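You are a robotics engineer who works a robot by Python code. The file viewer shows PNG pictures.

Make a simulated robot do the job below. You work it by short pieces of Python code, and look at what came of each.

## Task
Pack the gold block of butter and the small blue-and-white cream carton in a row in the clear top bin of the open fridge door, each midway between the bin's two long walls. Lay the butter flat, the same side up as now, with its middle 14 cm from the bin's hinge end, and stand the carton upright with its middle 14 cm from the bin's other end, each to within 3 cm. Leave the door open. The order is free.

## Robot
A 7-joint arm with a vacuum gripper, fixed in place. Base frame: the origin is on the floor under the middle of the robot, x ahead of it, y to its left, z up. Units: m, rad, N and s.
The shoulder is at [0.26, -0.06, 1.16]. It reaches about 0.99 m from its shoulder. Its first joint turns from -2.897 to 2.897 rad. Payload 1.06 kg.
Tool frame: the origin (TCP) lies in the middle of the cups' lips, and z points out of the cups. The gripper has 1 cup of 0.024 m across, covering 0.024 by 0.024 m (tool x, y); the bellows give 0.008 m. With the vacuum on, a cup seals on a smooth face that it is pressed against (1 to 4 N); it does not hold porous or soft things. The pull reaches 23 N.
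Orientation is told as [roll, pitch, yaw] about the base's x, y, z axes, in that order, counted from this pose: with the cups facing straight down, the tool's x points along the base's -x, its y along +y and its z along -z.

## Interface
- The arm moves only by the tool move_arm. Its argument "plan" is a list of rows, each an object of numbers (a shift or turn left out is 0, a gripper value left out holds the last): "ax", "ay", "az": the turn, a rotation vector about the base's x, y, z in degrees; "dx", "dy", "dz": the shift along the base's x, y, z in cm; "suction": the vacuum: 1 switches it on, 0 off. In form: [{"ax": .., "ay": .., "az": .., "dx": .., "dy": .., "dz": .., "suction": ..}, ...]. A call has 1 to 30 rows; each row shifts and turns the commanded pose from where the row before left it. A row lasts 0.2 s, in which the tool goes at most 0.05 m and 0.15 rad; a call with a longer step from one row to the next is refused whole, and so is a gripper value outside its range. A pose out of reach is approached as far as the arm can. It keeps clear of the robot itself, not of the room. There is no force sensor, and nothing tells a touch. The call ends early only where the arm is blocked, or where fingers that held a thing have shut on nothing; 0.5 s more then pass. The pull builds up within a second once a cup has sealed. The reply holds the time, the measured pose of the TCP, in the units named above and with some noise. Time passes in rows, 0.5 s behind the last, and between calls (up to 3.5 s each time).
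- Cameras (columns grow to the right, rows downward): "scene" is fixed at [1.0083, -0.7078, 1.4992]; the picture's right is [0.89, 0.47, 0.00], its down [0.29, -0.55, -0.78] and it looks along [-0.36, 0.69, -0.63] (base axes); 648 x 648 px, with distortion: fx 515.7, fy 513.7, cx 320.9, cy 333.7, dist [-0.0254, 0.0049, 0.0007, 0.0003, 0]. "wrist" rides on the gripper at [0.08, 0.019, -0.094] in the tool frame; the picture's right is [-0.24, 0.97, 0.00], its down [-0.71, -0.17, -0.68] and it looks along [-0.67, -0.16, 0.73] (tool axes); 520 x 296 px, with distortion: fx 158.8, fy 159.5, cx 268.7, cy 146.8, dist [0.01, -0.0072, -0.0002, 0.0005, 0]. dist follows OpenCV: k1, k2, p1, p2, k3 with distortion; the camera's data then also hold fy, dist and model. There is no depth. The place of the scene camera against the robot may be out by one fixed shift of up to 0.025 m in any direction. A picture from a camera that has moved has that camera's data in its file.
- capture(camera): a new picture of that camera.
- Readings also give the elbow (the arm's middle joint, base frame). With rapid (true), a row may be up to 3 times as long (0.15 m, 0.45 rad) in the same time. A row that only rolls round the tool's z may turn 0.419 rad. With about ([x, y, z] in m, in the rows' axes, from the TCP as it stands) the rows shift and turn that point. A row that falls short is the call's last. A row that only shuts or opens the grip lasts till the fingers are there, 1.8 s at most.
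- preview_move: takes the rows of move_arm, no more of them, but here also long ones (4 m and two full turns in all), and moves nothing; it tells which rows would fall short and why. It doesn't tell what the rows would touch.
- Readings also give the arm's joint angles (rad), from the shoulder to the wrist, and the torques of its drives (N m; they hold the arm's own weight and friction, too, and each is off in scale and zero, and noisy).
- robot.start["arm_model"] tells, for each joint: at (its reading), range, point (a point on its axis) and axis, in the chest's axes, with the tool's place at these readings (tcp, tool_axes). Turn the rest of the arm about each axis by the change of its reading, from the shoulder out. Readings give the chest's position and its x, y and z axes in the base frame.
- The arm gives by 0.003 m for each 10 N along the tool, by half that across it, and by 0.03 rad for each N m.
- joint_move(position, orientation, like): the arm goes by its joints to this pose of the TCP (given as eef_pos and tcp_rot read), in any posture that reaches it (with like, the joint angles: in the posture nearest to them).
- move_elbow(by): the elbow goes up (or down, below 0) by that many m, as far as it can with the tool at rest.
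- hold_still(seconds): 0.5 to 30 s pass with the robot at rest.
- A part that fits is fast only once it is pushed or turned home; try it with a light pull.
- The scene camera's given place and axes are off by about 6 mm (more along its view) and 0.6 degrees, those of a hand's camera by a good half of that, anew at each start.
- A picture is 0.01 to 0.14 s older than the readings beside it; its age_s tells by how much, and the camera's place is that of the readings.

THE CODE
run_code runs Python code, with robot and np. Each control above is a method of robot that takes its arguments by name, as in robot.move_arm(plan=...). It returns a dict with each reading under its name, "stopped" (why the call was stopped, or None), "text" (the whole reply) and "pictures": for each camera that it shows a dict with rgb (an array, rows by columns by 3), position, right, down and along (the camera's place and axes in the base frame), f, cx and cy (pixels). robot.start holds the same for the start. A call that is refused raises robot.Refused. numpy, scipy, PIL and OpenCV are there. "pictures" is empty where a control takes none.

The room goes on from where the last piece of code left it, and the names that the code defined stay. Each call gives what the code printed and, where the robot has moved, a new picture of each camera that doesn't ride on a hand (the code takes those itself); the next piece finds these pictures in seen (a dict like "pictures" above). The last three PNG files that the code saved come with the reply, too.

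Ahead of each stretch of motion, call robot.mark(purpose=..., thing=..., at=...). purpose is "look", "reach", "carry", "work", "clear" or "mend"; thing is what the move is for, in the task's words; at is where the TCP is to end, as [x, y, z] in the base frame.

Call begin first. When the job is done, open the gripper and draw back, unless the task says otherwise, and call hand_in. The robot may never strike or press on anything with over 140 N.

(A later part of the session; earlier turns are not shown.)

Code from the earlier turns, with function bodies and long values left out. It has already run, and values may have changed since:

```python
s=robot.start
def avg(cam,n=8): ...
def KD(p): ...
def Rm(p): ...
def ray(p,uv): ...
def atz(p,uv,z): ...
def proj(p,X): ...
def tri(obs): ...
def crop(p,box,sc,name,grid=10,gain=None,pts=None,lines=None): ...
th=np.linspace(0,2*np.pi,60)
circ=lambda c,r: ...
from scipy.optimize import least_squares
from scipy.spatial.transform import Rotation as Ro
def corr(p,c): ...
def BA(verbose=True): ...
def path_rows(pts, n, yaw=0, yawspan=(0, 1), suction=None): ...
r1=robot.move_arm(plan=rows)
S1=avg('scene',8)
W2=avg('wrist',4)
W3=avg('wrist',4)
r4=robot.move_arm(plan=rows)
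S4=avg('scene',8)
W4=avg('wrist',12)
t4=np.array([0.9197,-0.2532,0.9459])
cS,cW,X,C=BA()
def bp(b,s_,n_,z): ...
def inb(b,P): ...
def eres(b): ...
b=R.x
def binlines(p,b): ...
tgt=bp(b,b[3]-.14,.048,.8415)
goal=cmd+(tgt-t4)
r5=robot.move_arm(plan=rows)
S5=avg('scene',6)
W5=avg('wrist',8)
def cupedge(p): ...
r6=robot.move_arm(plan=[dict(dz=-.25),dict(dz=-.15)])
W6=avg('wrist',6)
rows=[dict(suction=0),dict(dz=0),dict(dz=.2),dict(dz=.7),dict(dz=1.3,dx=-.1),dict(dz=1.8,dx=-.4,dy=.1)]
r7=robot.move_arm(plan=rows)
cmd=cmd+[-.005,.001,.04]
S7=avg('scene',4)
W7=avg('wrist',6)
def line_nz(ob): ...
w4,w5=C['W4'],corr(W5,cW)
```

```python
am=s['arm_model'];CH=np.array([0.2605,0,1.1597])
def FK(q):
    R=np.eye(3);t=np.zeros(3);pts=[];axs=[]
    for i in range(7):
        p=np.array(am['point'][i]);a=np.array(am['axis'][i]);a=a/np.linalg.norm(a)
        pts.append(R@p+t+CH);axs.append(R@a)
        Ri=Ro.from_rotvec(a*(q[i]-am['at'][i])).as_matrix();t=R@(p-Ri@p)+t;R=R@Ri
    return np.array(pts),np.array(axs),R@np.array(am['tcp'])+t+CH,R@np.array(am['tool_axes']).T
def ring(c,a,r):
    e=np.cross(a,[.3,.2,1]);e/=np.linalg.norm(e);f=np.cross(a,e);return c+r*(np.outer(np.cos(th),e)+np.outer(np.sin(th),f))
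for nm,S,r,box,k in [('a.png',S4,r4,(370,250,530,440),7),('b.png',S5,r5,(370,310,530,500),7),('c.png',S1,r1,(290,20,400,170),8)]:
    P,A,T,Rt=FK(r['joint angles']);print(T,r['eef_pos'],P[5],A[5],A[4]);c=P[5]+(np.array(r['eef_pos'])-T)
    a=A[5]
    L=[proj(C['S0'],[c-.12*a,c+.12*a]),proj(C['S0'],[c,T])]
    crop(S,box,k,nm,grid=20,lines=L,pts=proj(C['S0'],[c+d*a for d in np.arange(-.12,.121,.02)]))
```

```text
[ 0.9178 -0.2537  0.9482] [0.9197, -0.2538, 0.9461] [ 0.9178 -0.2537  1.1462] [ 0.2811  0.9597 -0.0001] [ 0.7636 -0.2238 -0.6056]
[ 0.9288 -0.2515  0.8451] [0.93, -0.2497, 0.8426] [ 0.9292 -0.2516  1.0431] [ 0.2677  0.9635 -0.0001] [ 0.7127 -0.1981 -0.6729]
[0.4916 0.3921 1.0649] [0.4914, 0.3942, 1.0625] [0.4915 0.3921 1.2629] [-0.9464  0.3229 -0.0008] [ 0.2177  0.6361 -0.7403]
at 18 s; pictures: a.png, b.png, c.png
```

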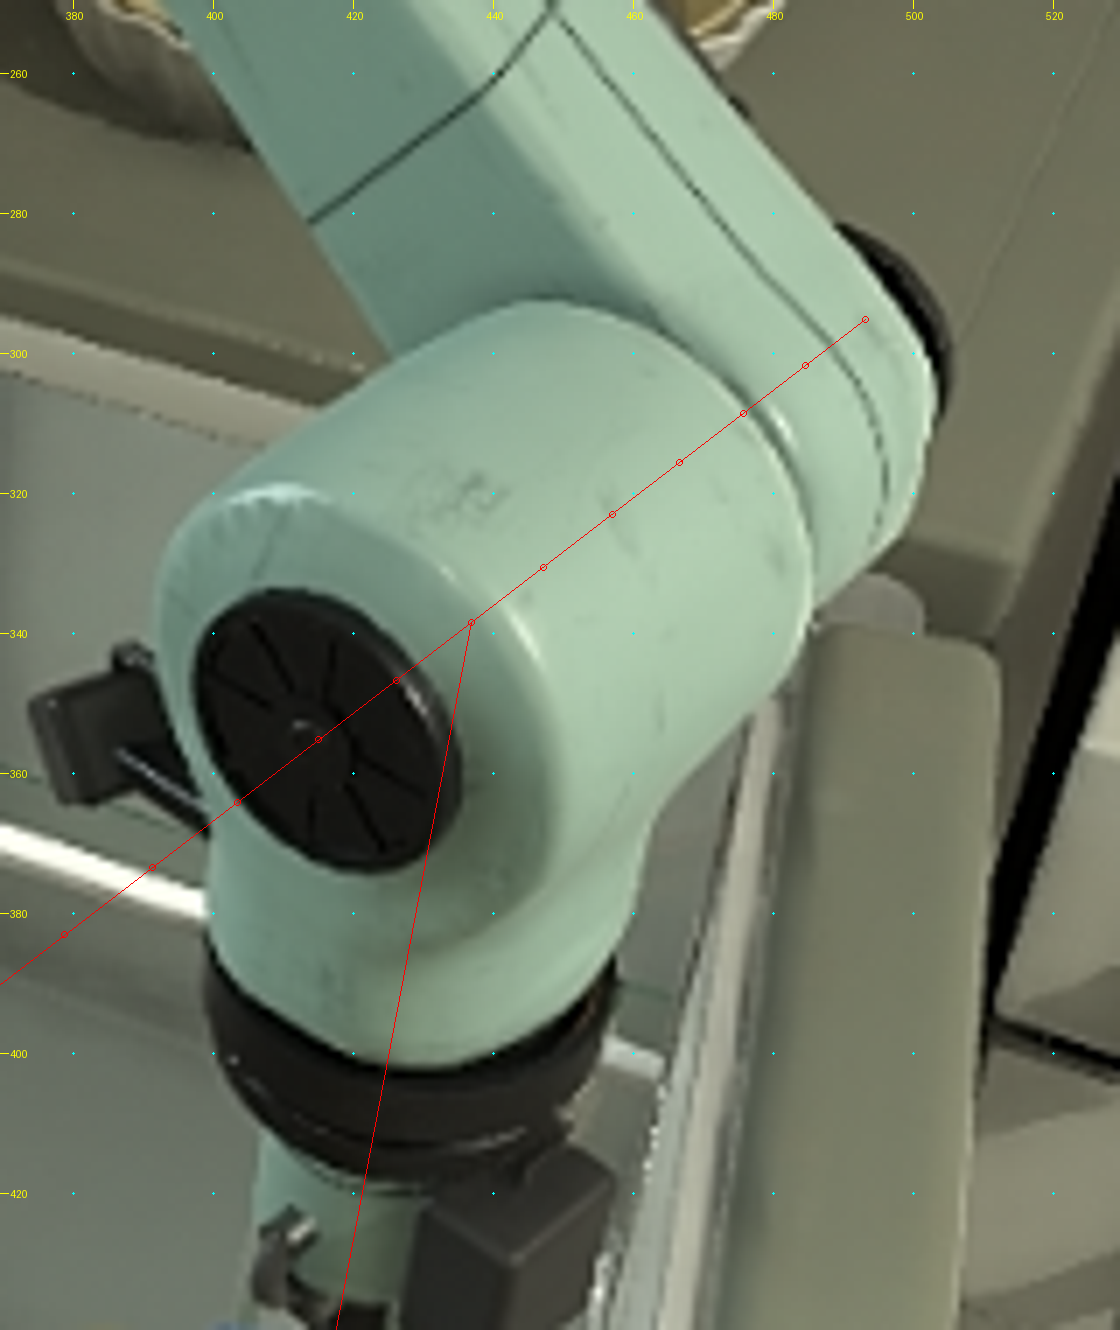

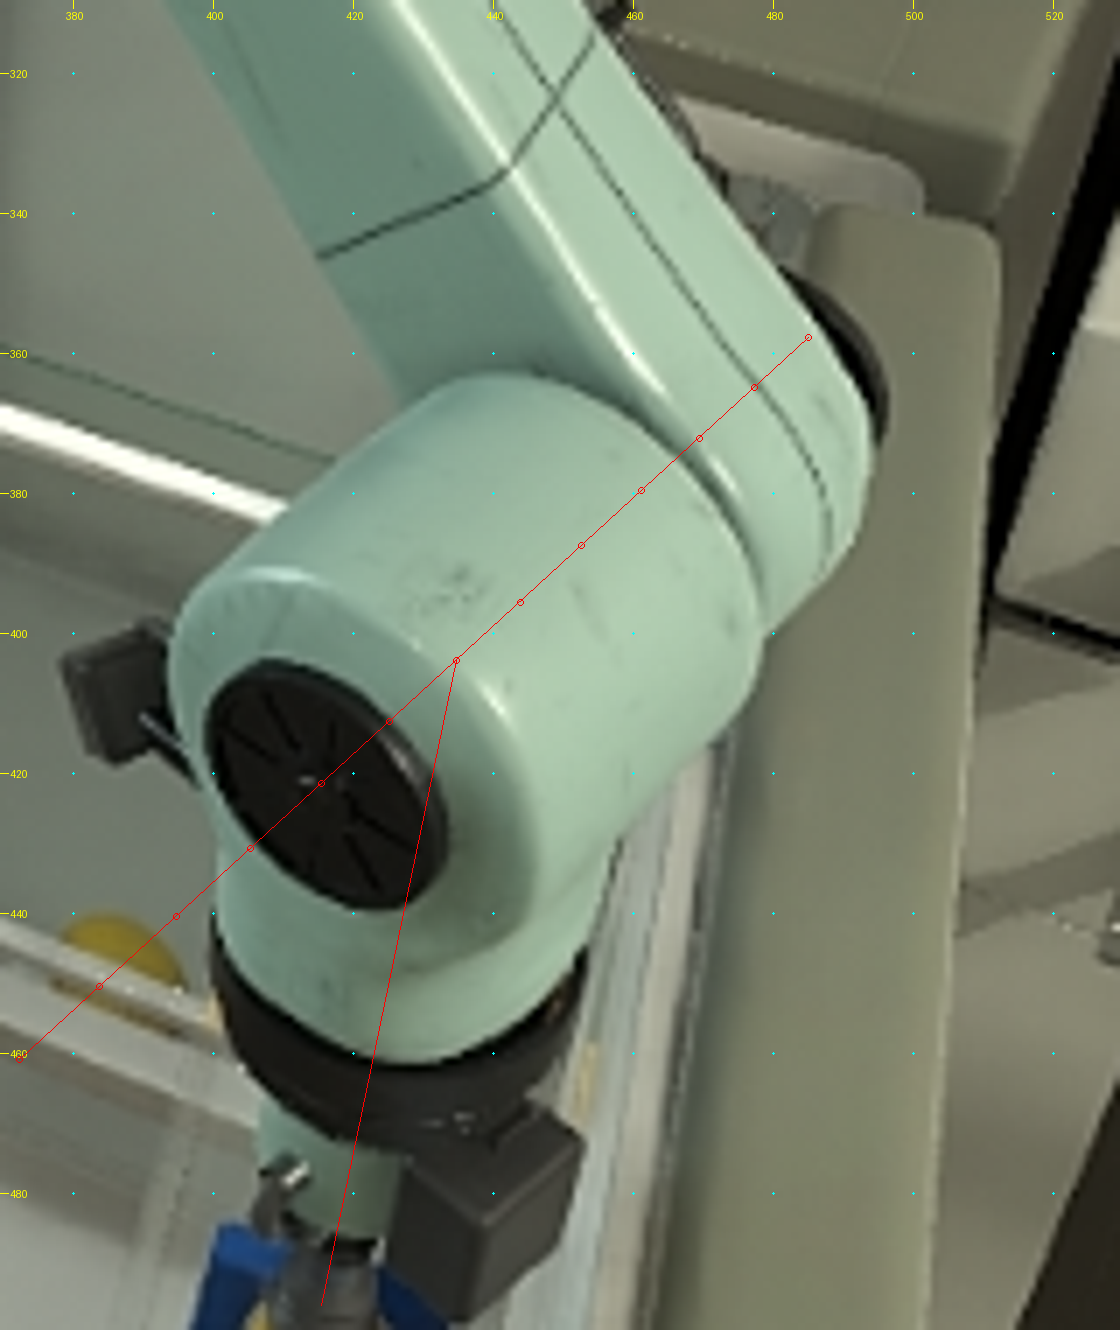

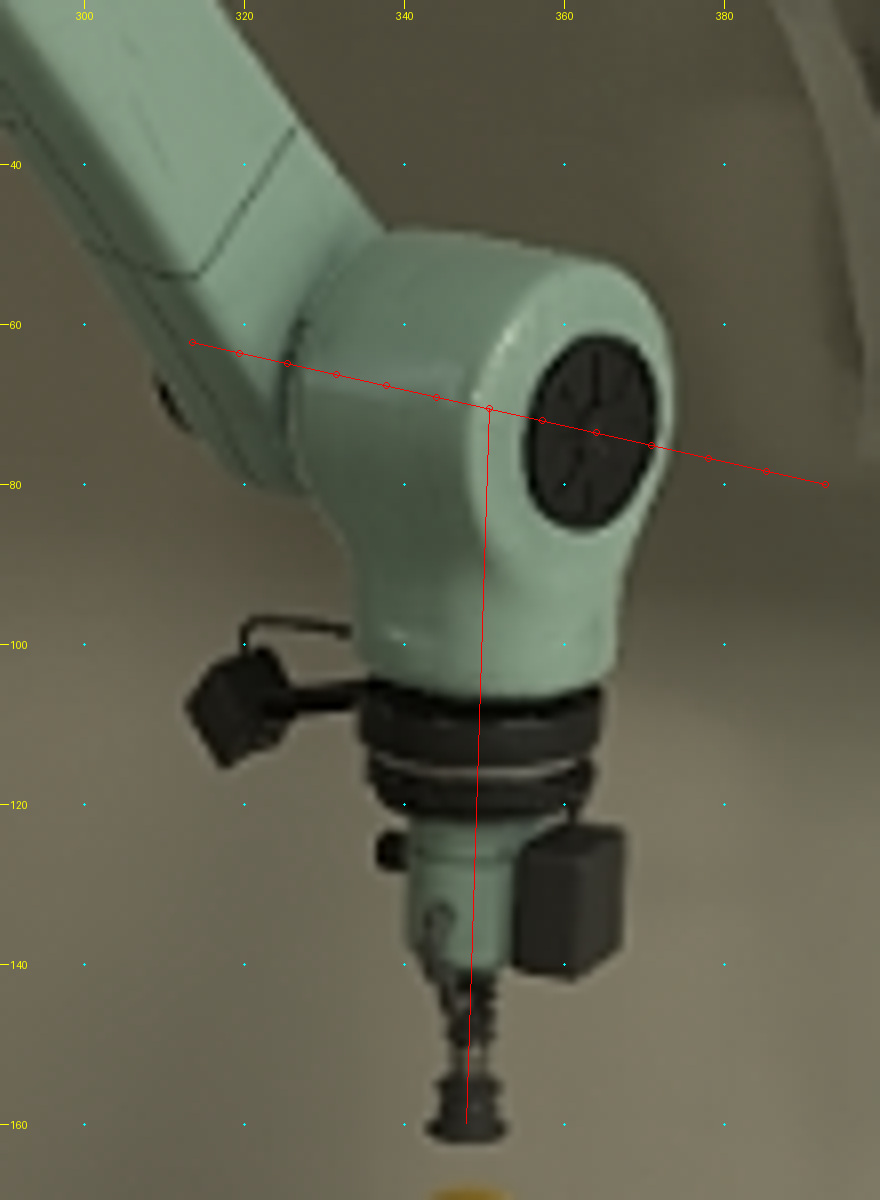

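```python
prof=[(-.04,.027),(-.03,.044),(0,.046),(.048,.046),(.06,.038),(.095,.036),(.115,.023)]
stem=[(.10,.034),(.128,.036),(.147,.038),(.165,.041)]
P,A,T,Rt=FK(r5['joint angles']);off=np.array([.9305,-.2512,.8426])-T;c=P[5]+off
L=[proj(C['S0'],ring(c+d*A[5],A[5],r_)) for d,r_ in prof]+[proj(C['S0'],circ(T+off+[0,0,h],r_)) for h,r_ in stem]
crop(S5,(370,310,530,500),7,'b.png',grid=20,lines=L)
for n,uv in [('a',(485,341)),('b',(446,626)),('c',(465,480))]: print(n,inb(b,atz(C['S0'],uv,.90)))
def IK(pos,yaw,q3,q0=None):
    Rd=Ro.from_euler('z',yaw,degrees=True).as_matrix()@np.diag([-1,1,-1.])
    def f(q):
        P,A,T,Rt=FK(q);return np.r_[T-pos,Ro.from_matrix(Rd@Rt.T).as_rotvec()*.3,(q[2]-q3)*.3]
    return least_squares(f,r5['joint angles'] if q0 is None else q0).x
def gap(q,off=0):
    P,A,T,Rt=FK(q);out=[]
    for pts in [ring(P[5]+off+d*A[5],A[5],r_) for d,r_ in prof]+[circ(T+off+[0,0,h],r_) for h,r_ in stem]:
        B=np.array([inb(b,p) for p in pts])
        def sd(n0,z0):
            a,c=n0-B[:,1],B[:,2]-z0
            return np.where((a>0)|(c>0),np.hypot(a.clip(0),c.clip(0)),np.maximum(a,c))
        out.append(min(sd(.095,.892).min(),sd(.107,.906).min()))
    return np.round(np.array(out)*1000)
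for n_ in (.048,.040,.036):
  for q3 in (-.15,-.05,.1):
    q=IK(bp(b,.14,n_,.744),-55,q3);print(n_,q3,np.round(q,2),gap(q))
```

```text
a [-0.0383  0.1069  0.9   ]
b [0.4841 0.1112 0.9   ]
c [0.2828 0.1079 0.9   ]
0.048 -0.15 [-0.12  1.34 -0.15  1.2   0.25  0.62  0.84] [50. 32. 24. 13. 18. 13. 22. 13. 11.  9. 18.]
0.048 -0.05 [-0.07  1.32 -0.05  1.23  0.09  0.59  0.95] [47. 29. 23. 16. 22. 19. 29. 13. 11.  9. 18.]
0.048 0.1 [ 0.02  1.3   0.1   1.29 -0.18  0.56  1.12] [42. 25. 23. 22. 30. 32. 45. 13. 11.  9. 18.]
0.04 -0.15 [-0.12  1.33 -0.15  1.24  0.26  0.6   0.83] [57. 38. 30. 19. 24. 18. 26. 21. 19. 17. 22.]
0.04 -0.05 [-0.07  1.31 -0.05  1.27  0.09  0.57  0.94] [53. 35. 29. 22. 29. 25. 35. 21. 19. 17. 22.]
0.04 0.1 [ 0.02  1.29  0.1   1.33 -0.19  0.53  1.13] [47. 30. 28. 28. 36. 38. 51. 21. 19. 17. 22.]
0.036 -0.15 [-0.13  1.32 -0.15  1.25  0.26  0.59  0.83] [61. 42. 33. 22. 27. 21. 29. 25. 23. 21. 25.]
0.036 -0.05 [-0.07  1.3  -0.05  1.29  0.09  0.56  0.94] [57. 38. 32. 25. 31. 28. 38. 25. 23. 21. 25.]
0.036 0.1 [ 0.02  1.28  0.1   1.35 -0.19  0.52  1.13] [50. 33. 31. 32. 40. 42. 55. 25. 23. 21. 25.]
at 18 s; pictures: b.png
```

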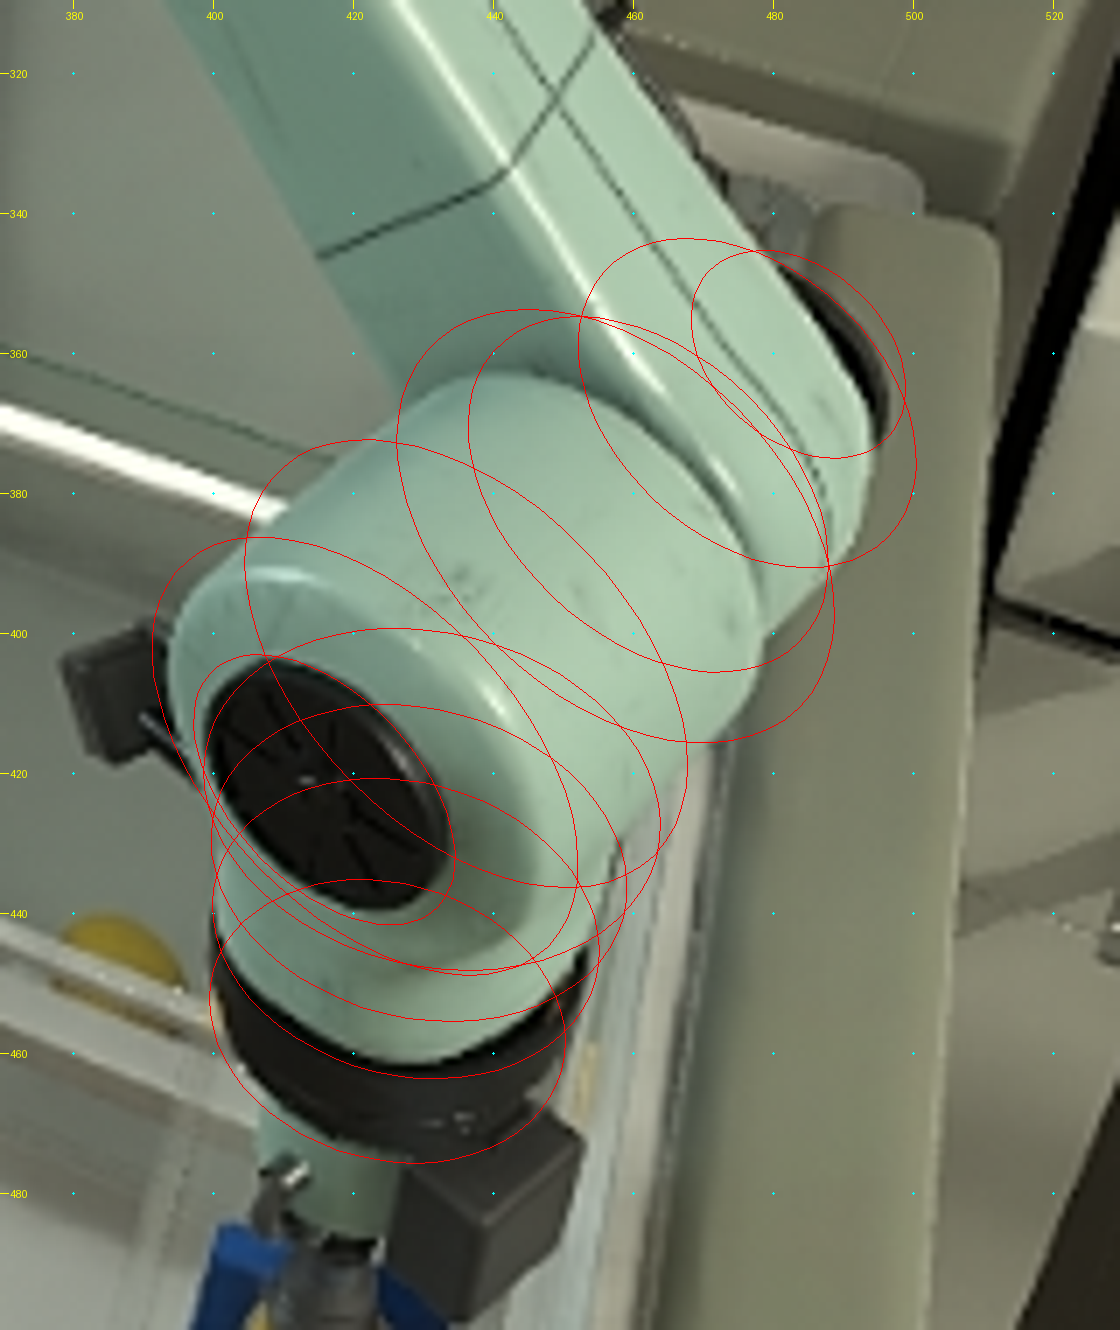

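```python
goal=np.array([0.5025,0.1843,0.9392])
rows,Q=path_rows([cmd,[0.89,-0.22,0.97],[0.51,0.175,1.05],[goal[0],goal[1],0.985],goal],27,yaw=46,yawspan=(.12,.8))
for r_ in rows[-3:]: r_['suction']=1
rows.append(dict(dz=0))
print(Q); pv=robot.preview_move(plan=rows);print(pv['text'])
print(tri([(C['S0'],(308,221)),(C['W0'],(229,113)),(C['W1'],(151,85))]))
```

```text
[[ 0.926  -0.25    0.8766]
 [ 0.9251 -0.2493  0.8788]
 [ 0.9223 -0.2469  0.8851]
 [ 0.9172 -0.2423  0.8949]
 [ 0.909  -0.2347  0.9072]
 [ 0.8975 -0.2237  0.9209]
 [ 0.8826 -0.2092  0.9349]
 [ 0.8646 -0.1912  0.9484]
 [ 0.8437 -0.1703  0.9611]
 [ 0.8205 -0.1467  0.9727]
 [ 0.7952 -0.1209  0.9831]
 [ 0.7685 -0.0934  0.9923]
 [ 0.7406 -0.0646  1.0004]
 [ 0.7121 -0.0351  1.0074]
 [ 0.6833 -0.0051  1.0135]
 [ 0.6546  0.0247  1.019 ]
 [ 0.6265  0.0539  1.0239]
 [ 0.5993  0.0822  1.0279]
 [ 0.5734  0.1092  1.0308]
 [ 0.5491  0.1345  1.0321]
 [ 0.5269  0.1578  1.0308]
 [ 0.5082  0.1775  1.0225]
 [ 0.5045  0.1819  0.9985]
 [ 0.5033  0.1834  0.9776]
 [ 0.5027  0.184   0.961 ]
 [ 0.5025  0.1842  0.9489]
 [ 0.5025  0.1843  0.9416]
 [ 0.5025  0.1843  0.9392]]
every row is in reach
(array([0.462 , 0.2487, 0.9612]), [0.0005, 0.0019, 0.0019])
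at 18 s; pictures: scene
```

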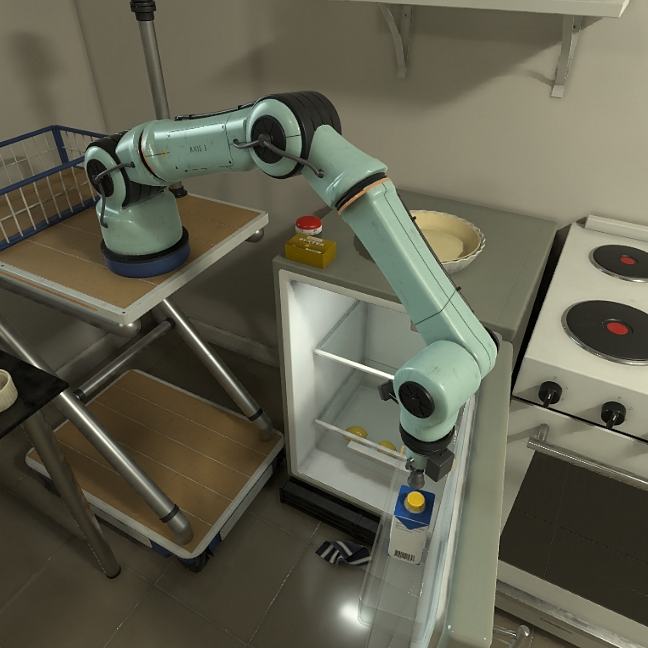

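```python
rows,Q=path_rows([cmd,[0.89,-0.22,0.97],[goal[0],goal[1],1.06],goal],27,yaw=46,yawspan=(.12,.8))
for r_ in rows[-2:]: r_['suction']=1
rows.append(dict(dz=0));print(Q[-10:])
robot.mark(purpose='reach',thing='block of butter',at=[0.5025,0.1843,0.942])
r8=robot.move_arm(plan=rows);cmd=goal.copy();print(r8['text'],cmd)
S8=avg('scene',4);W8=avg('wrist',6);print(W8['position'],W8['along'],cupedge(W7),cupedge(W8))
crop(S8,(260,170,370,285),9,'a.png')
crop(W8,(0,0,520,296),3,'b.png',grid=20)
```

```text
[[0.5904 0.0926 1.0267]
 [0.5672 0.1168 1.0235]
 [0.5465 0.1384 1.0167]
 [0.5289 0.1567 1.0058]
 [0.5158 0.1704 0.9912]
 [0.5079 0.1787 0.9748]
 [0.5041 0.1826 0.9599]
 [0.5028 0.184  0.9485]
 [0.5025 0.1843 0.9415]
 [0.5025 0.1843 0.9392]]
t: 23.2
eef_pos: [0.5002, 0.1842, 0.943]
tcp_rot: [0.0, 0.001, 0.435]
joint angles: [-1.028, 0.531, -0.042, 2.442, 0.129, 0.173, 0.431]
joint torques: [0.05, -6.33, 0.22, 0.4, 0.14, -0.08, 0.07]
elbow: [0.3868, 0.1497, 1.4967]
joints allow a turn about the tool's z of: [3.665, -4.014]
chest position: [0.2596, 0.0006, 1.1598]
chest axes: [[1.0, 0.0, -0.0005], [0.0, 1.0, -0.0001], [0.0005, 0.0001, 1.0]] [0.5025 0.1843 0.9392]
[0.4205 0.1679 1.0371] [ 0.6699  0.1341 -0.7302] 122.39205702647658 123.67953861584755
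at 23 s; pictures: scene, a.png, b.png
```

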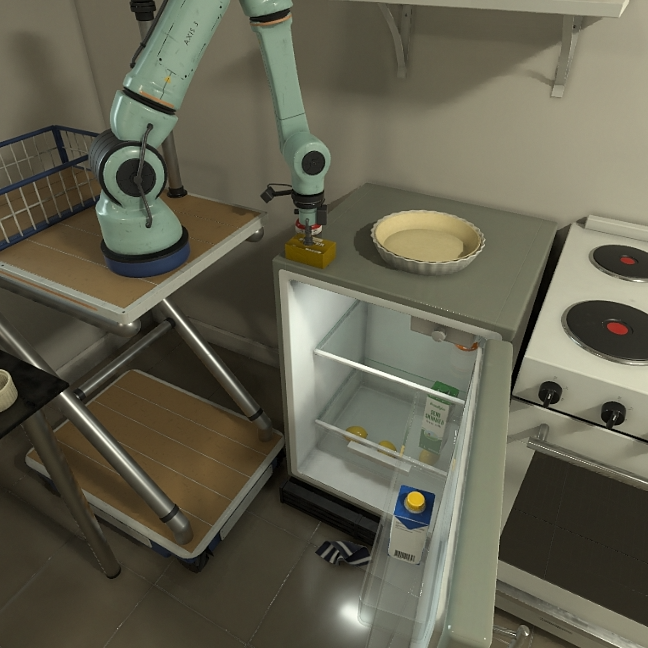

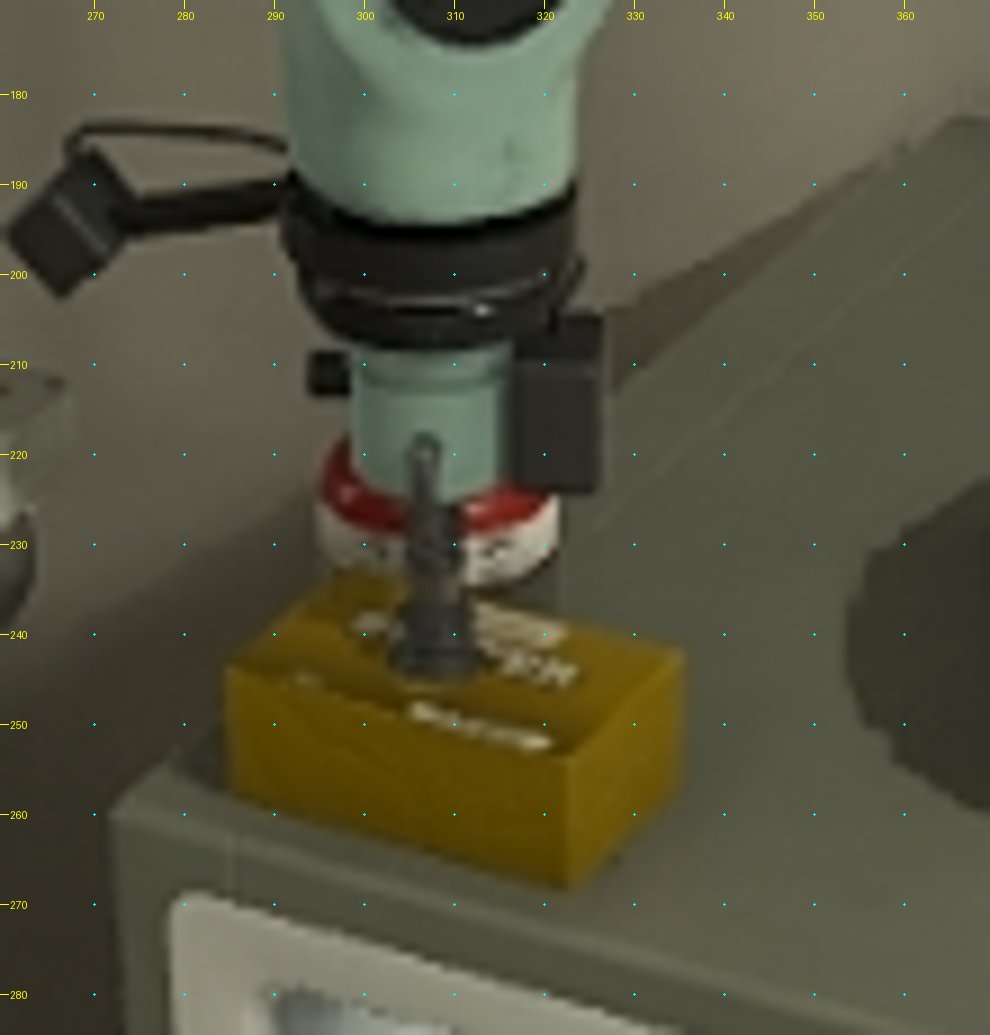

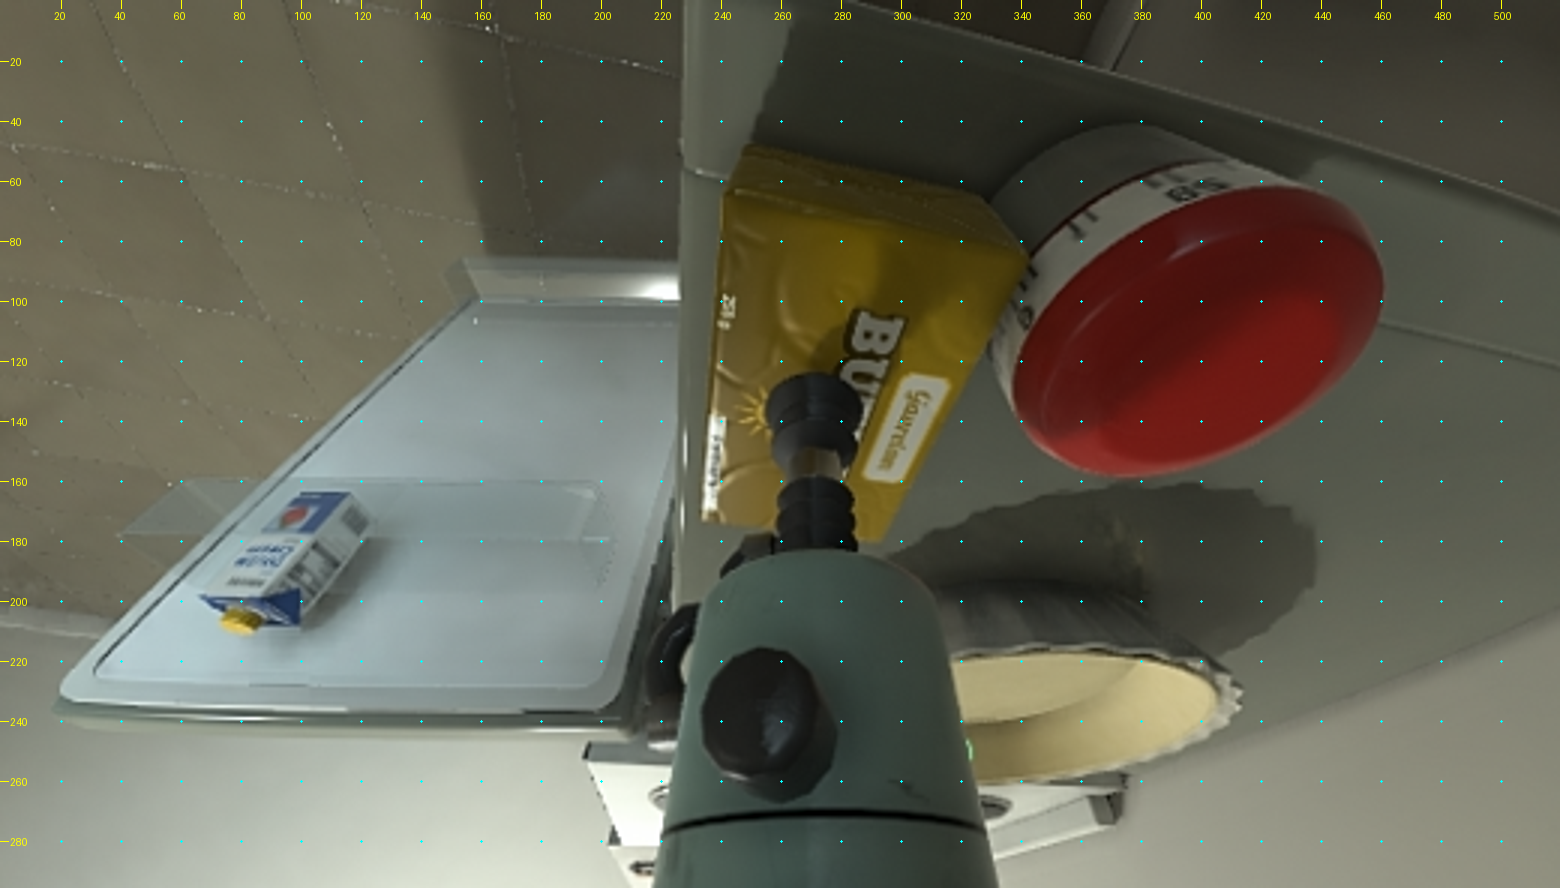

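```python
w8=corr(W8,cW)
cs=np.array([atz(w8,uv,.9437) for uv in [(240.3,63.5),(343,85.5),(292.5,179.5),(233,173.3)]]);print(cs,cs.mean(0),atz(w8,(270.4,136.5),.9437))
goal=cmd+[.004,-.012,.045]
rows,Q=path_rows([cmd,cmd+[0,-.002,.025],goal],5)
robot.mark(purpose='carry',thing='block of butter',at=goal.tolist())
r9=robot.move_arm(plan=rows);cmd=goal.copy();print(r9['text'],cmd)
S9=avg('scene',4);W9=avg('wrist',6);print(W9['position'],W9['along'],cupedge(W9))
crop(S9,(260,170,370,285),8,'a.png')
crop(W9,(0,0,520,296),3,'b.png',grid=20)
crop(W8,(25,140,225,245),7,'c.png',grid=20,gain='clahe',lines=binlines(w8,b))
```

```text
[[0.455  0.1564 0.9437]
 [0.455  0.2173 0.9437]
 [0.5517 0.2162 0.9437]
 [0.5534 0.1571 0.9437]] [0.5038 0.1867 0.9437] [0.5017 0.183  0.9437]
t: 25.3
eef_pos: [0.5051, 0.1732, 0.9861]
tcp_rot: [0.0, 0.001, 0.435]
joint angles: [-1.028, 0.401, -0.073, 2.457, 0.105, 0.288, 0.424]
joint torques: [-0.15, -7.19, -0.28, 0.94, 0.19, 0.27, 0.08]
elbow: [0.3657, 0.1079, 1.5267]
joints allow a turn about the tool's z of: [3.665, -3.84]
chest position: [0.2598, 0.0007, 1.1597]
chest axes: [[1.0, 0.0, -0.0007], [0.0, 1.0, -0.0002], [0.0007, 0.0002, 1.0]] [0.5065 0.1723 0.9842]
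[0.4243 0.157  1.0793] [ 0.6703  0.1345 -0.7298] 123.20010672358592
at 25 s; pictures: scene, a.png, b.png, c.png
```

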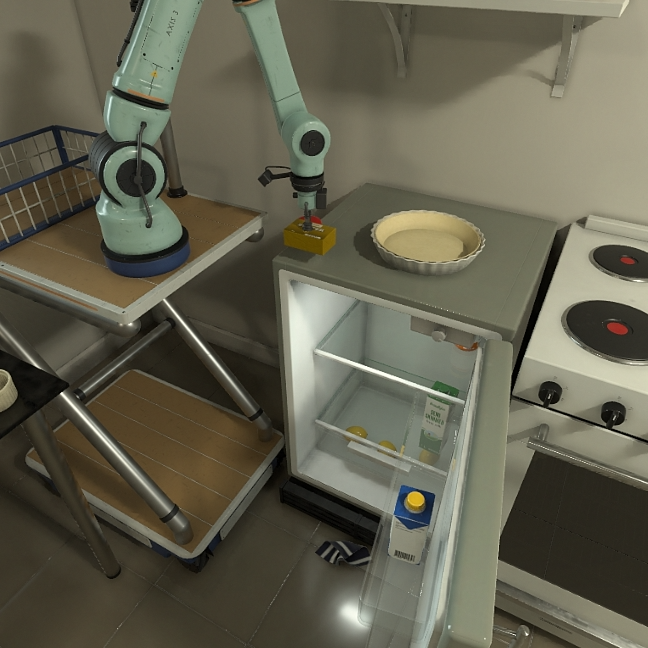

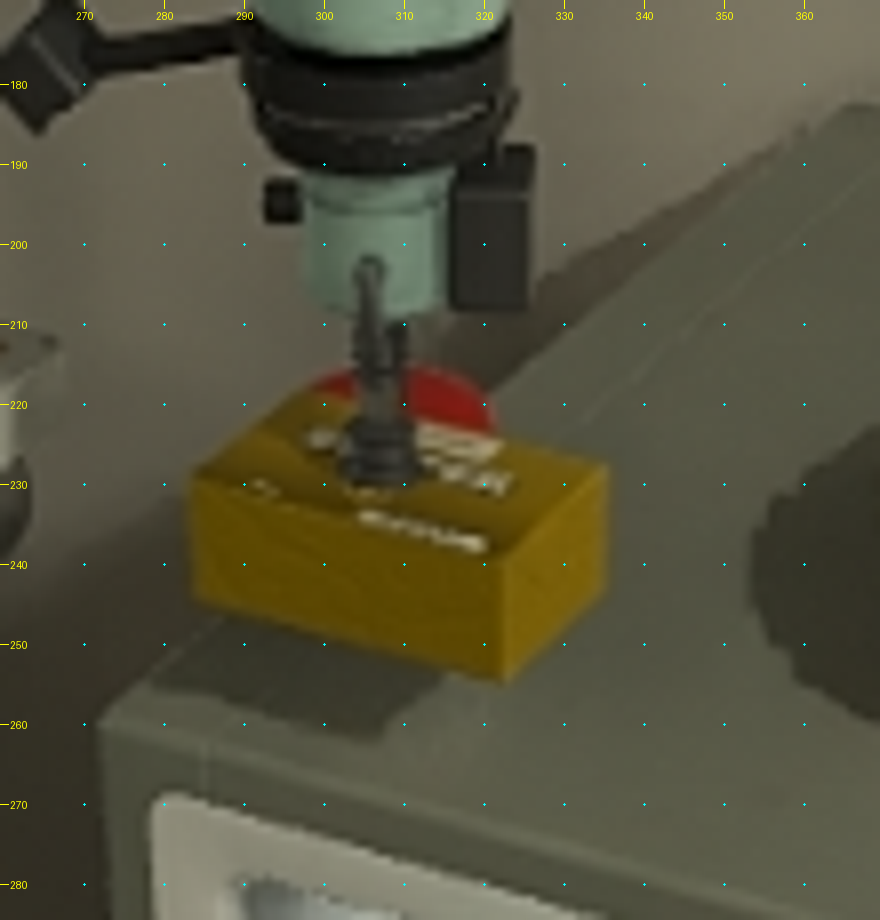

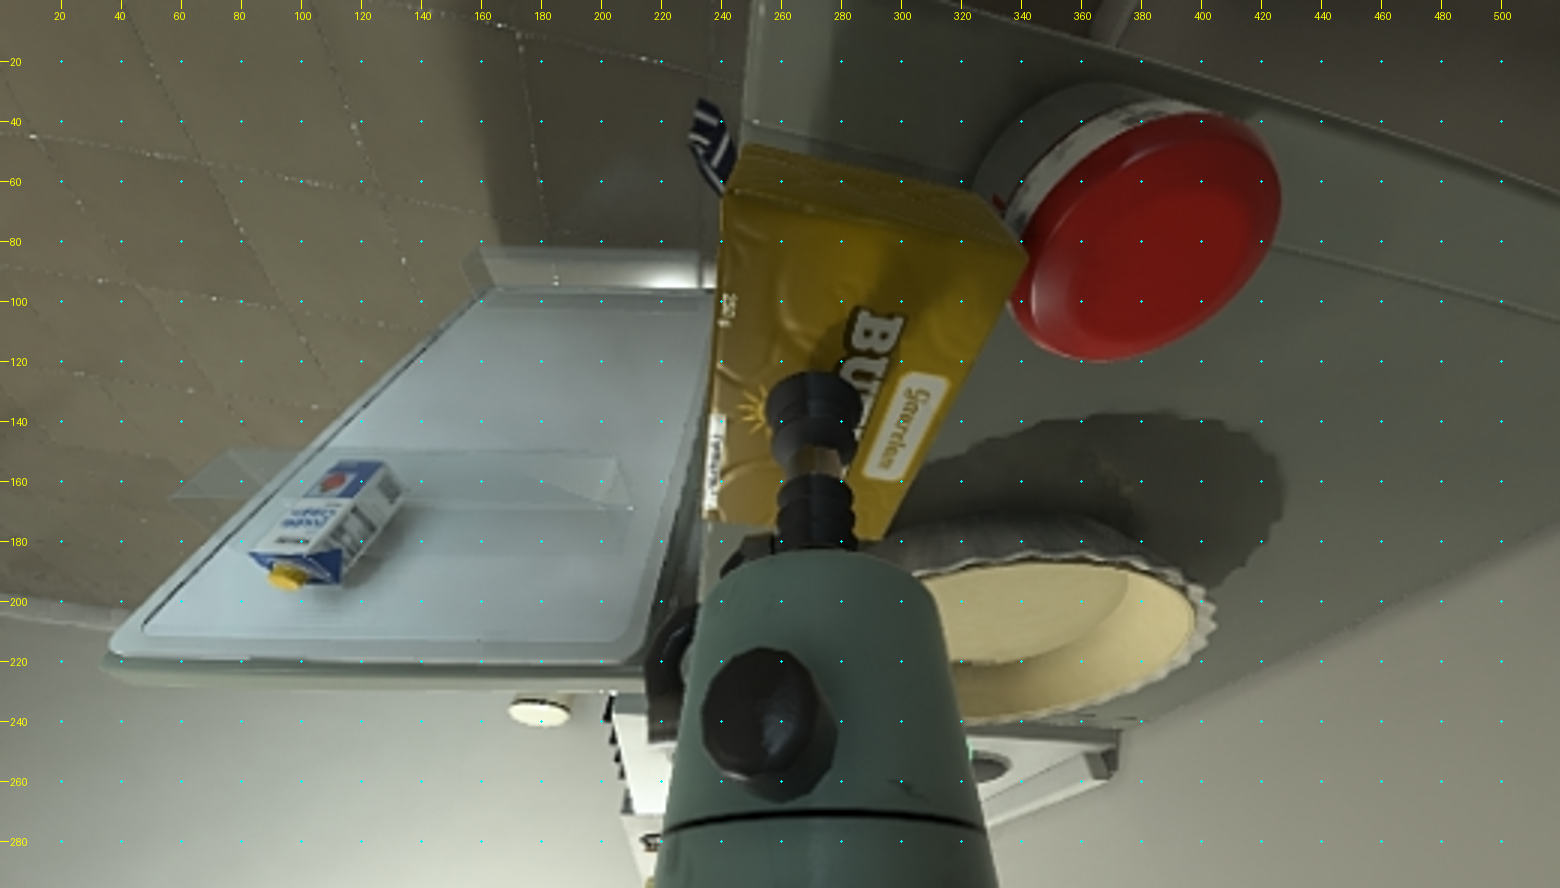

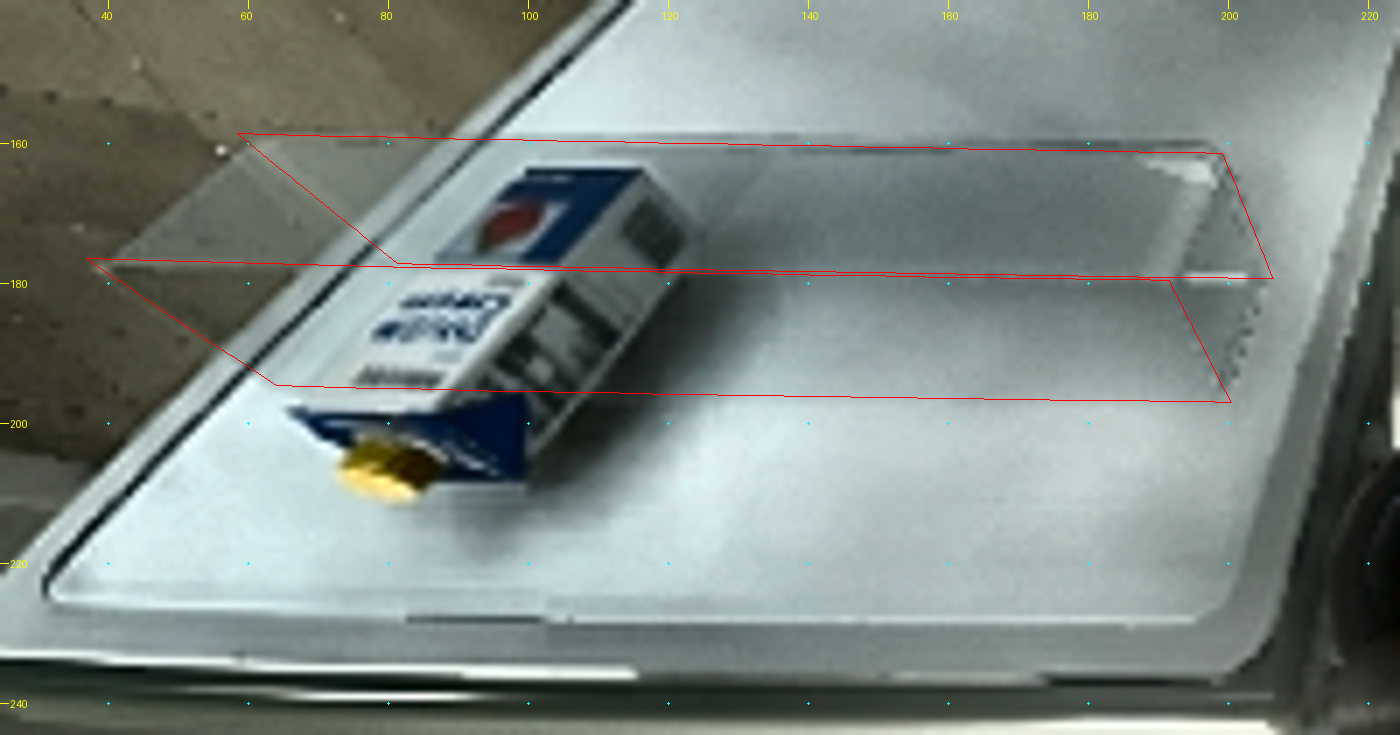

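```python
goal=bp(b,.138,.043,.838)
rows,Q=path_rows([cmd,[0.545,0.11,1.015],[goal[0]-.012,goal[1],0.97],goal],21,yaw=-80.1,yawspan=(.1,.85))
print(goal,Q[::2],max(abs(r_['az']) for r_ in rows));print(robot.preview_move(plan=rows)['text'])
robot.mark(purpose='carry',thing='block of butter',at=goal.tolist())
r10=robot.move_arm(plan=rows);cmd=goal.copy();print(r10['text'],cmd)
S10=avg('scene',6);W10=avg('wrist',8);print(W10['position'],W10['along'],cupedge(W10))
w10=corr(W10,cW)
crop(S10,(360,260,530,520),5,'a.png',grid=20)
crop(W10,(0,0,520,296),3,'b.png',grid=20,lines=binlines(w10,b))
crop(W10,(170,0,400,200),6,'c.png',grid=20,gain='clahe')
```

```text
[ 0.8994 -0.1005  0.838 ] [[ 0.5065  0.1723  0.9842]
 [ 0.513   0.1627  0.9885]
 [ 0.5362  0.1363  0.9968]
 [ 0.5786  0.099   1.0017]
 [ 0.6367  0.0562  1.0006]
 [ 0.7045  0.012   0.994 ]
 [ 0.7744 -0.0307  0.9803]
 [ 0.836  -0.0674  0.9515]
 [ 0.8776 -0.0908  0.9078]
 [ 0.895  -0.0992  0.8653]
 [ 0.8991 -0.1004  0.8411]] 7.939614212979173
every row is in reach
t: 30.4
eef_pos: [0.8987, -0.1009, 0.8385]
tcp_rot: [-0.003, 0.003, -0.958]
joint angles: [-0.194, 1.155, -0.26, 1.326, 0.368, 0.709, 0.757]
joint torques: [-0.68, -15.32, -0.61, -0.23, 0.28, 0.25, 0.06]
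elbow: [0.6471, 0.0063, 1.2913]
joints allow a turn about the tool's z of: [2.618, -4.712]
chest position: [0.2602, 0.0005, 1.1597]
chest axes: [[1.0, 0.0, -0.001], [0.0, 1.0, 0.0], [0.001, 0.0, 1.0]] [ 0.8994 -0.1005  0.838 ]
[ 0.8696 -0.0242  0.9305] [ 0.2489 -0.6376 -0.7291] 121.49419492820043
at 30 s; pictures: scene, a.png, b.png, c.png
```

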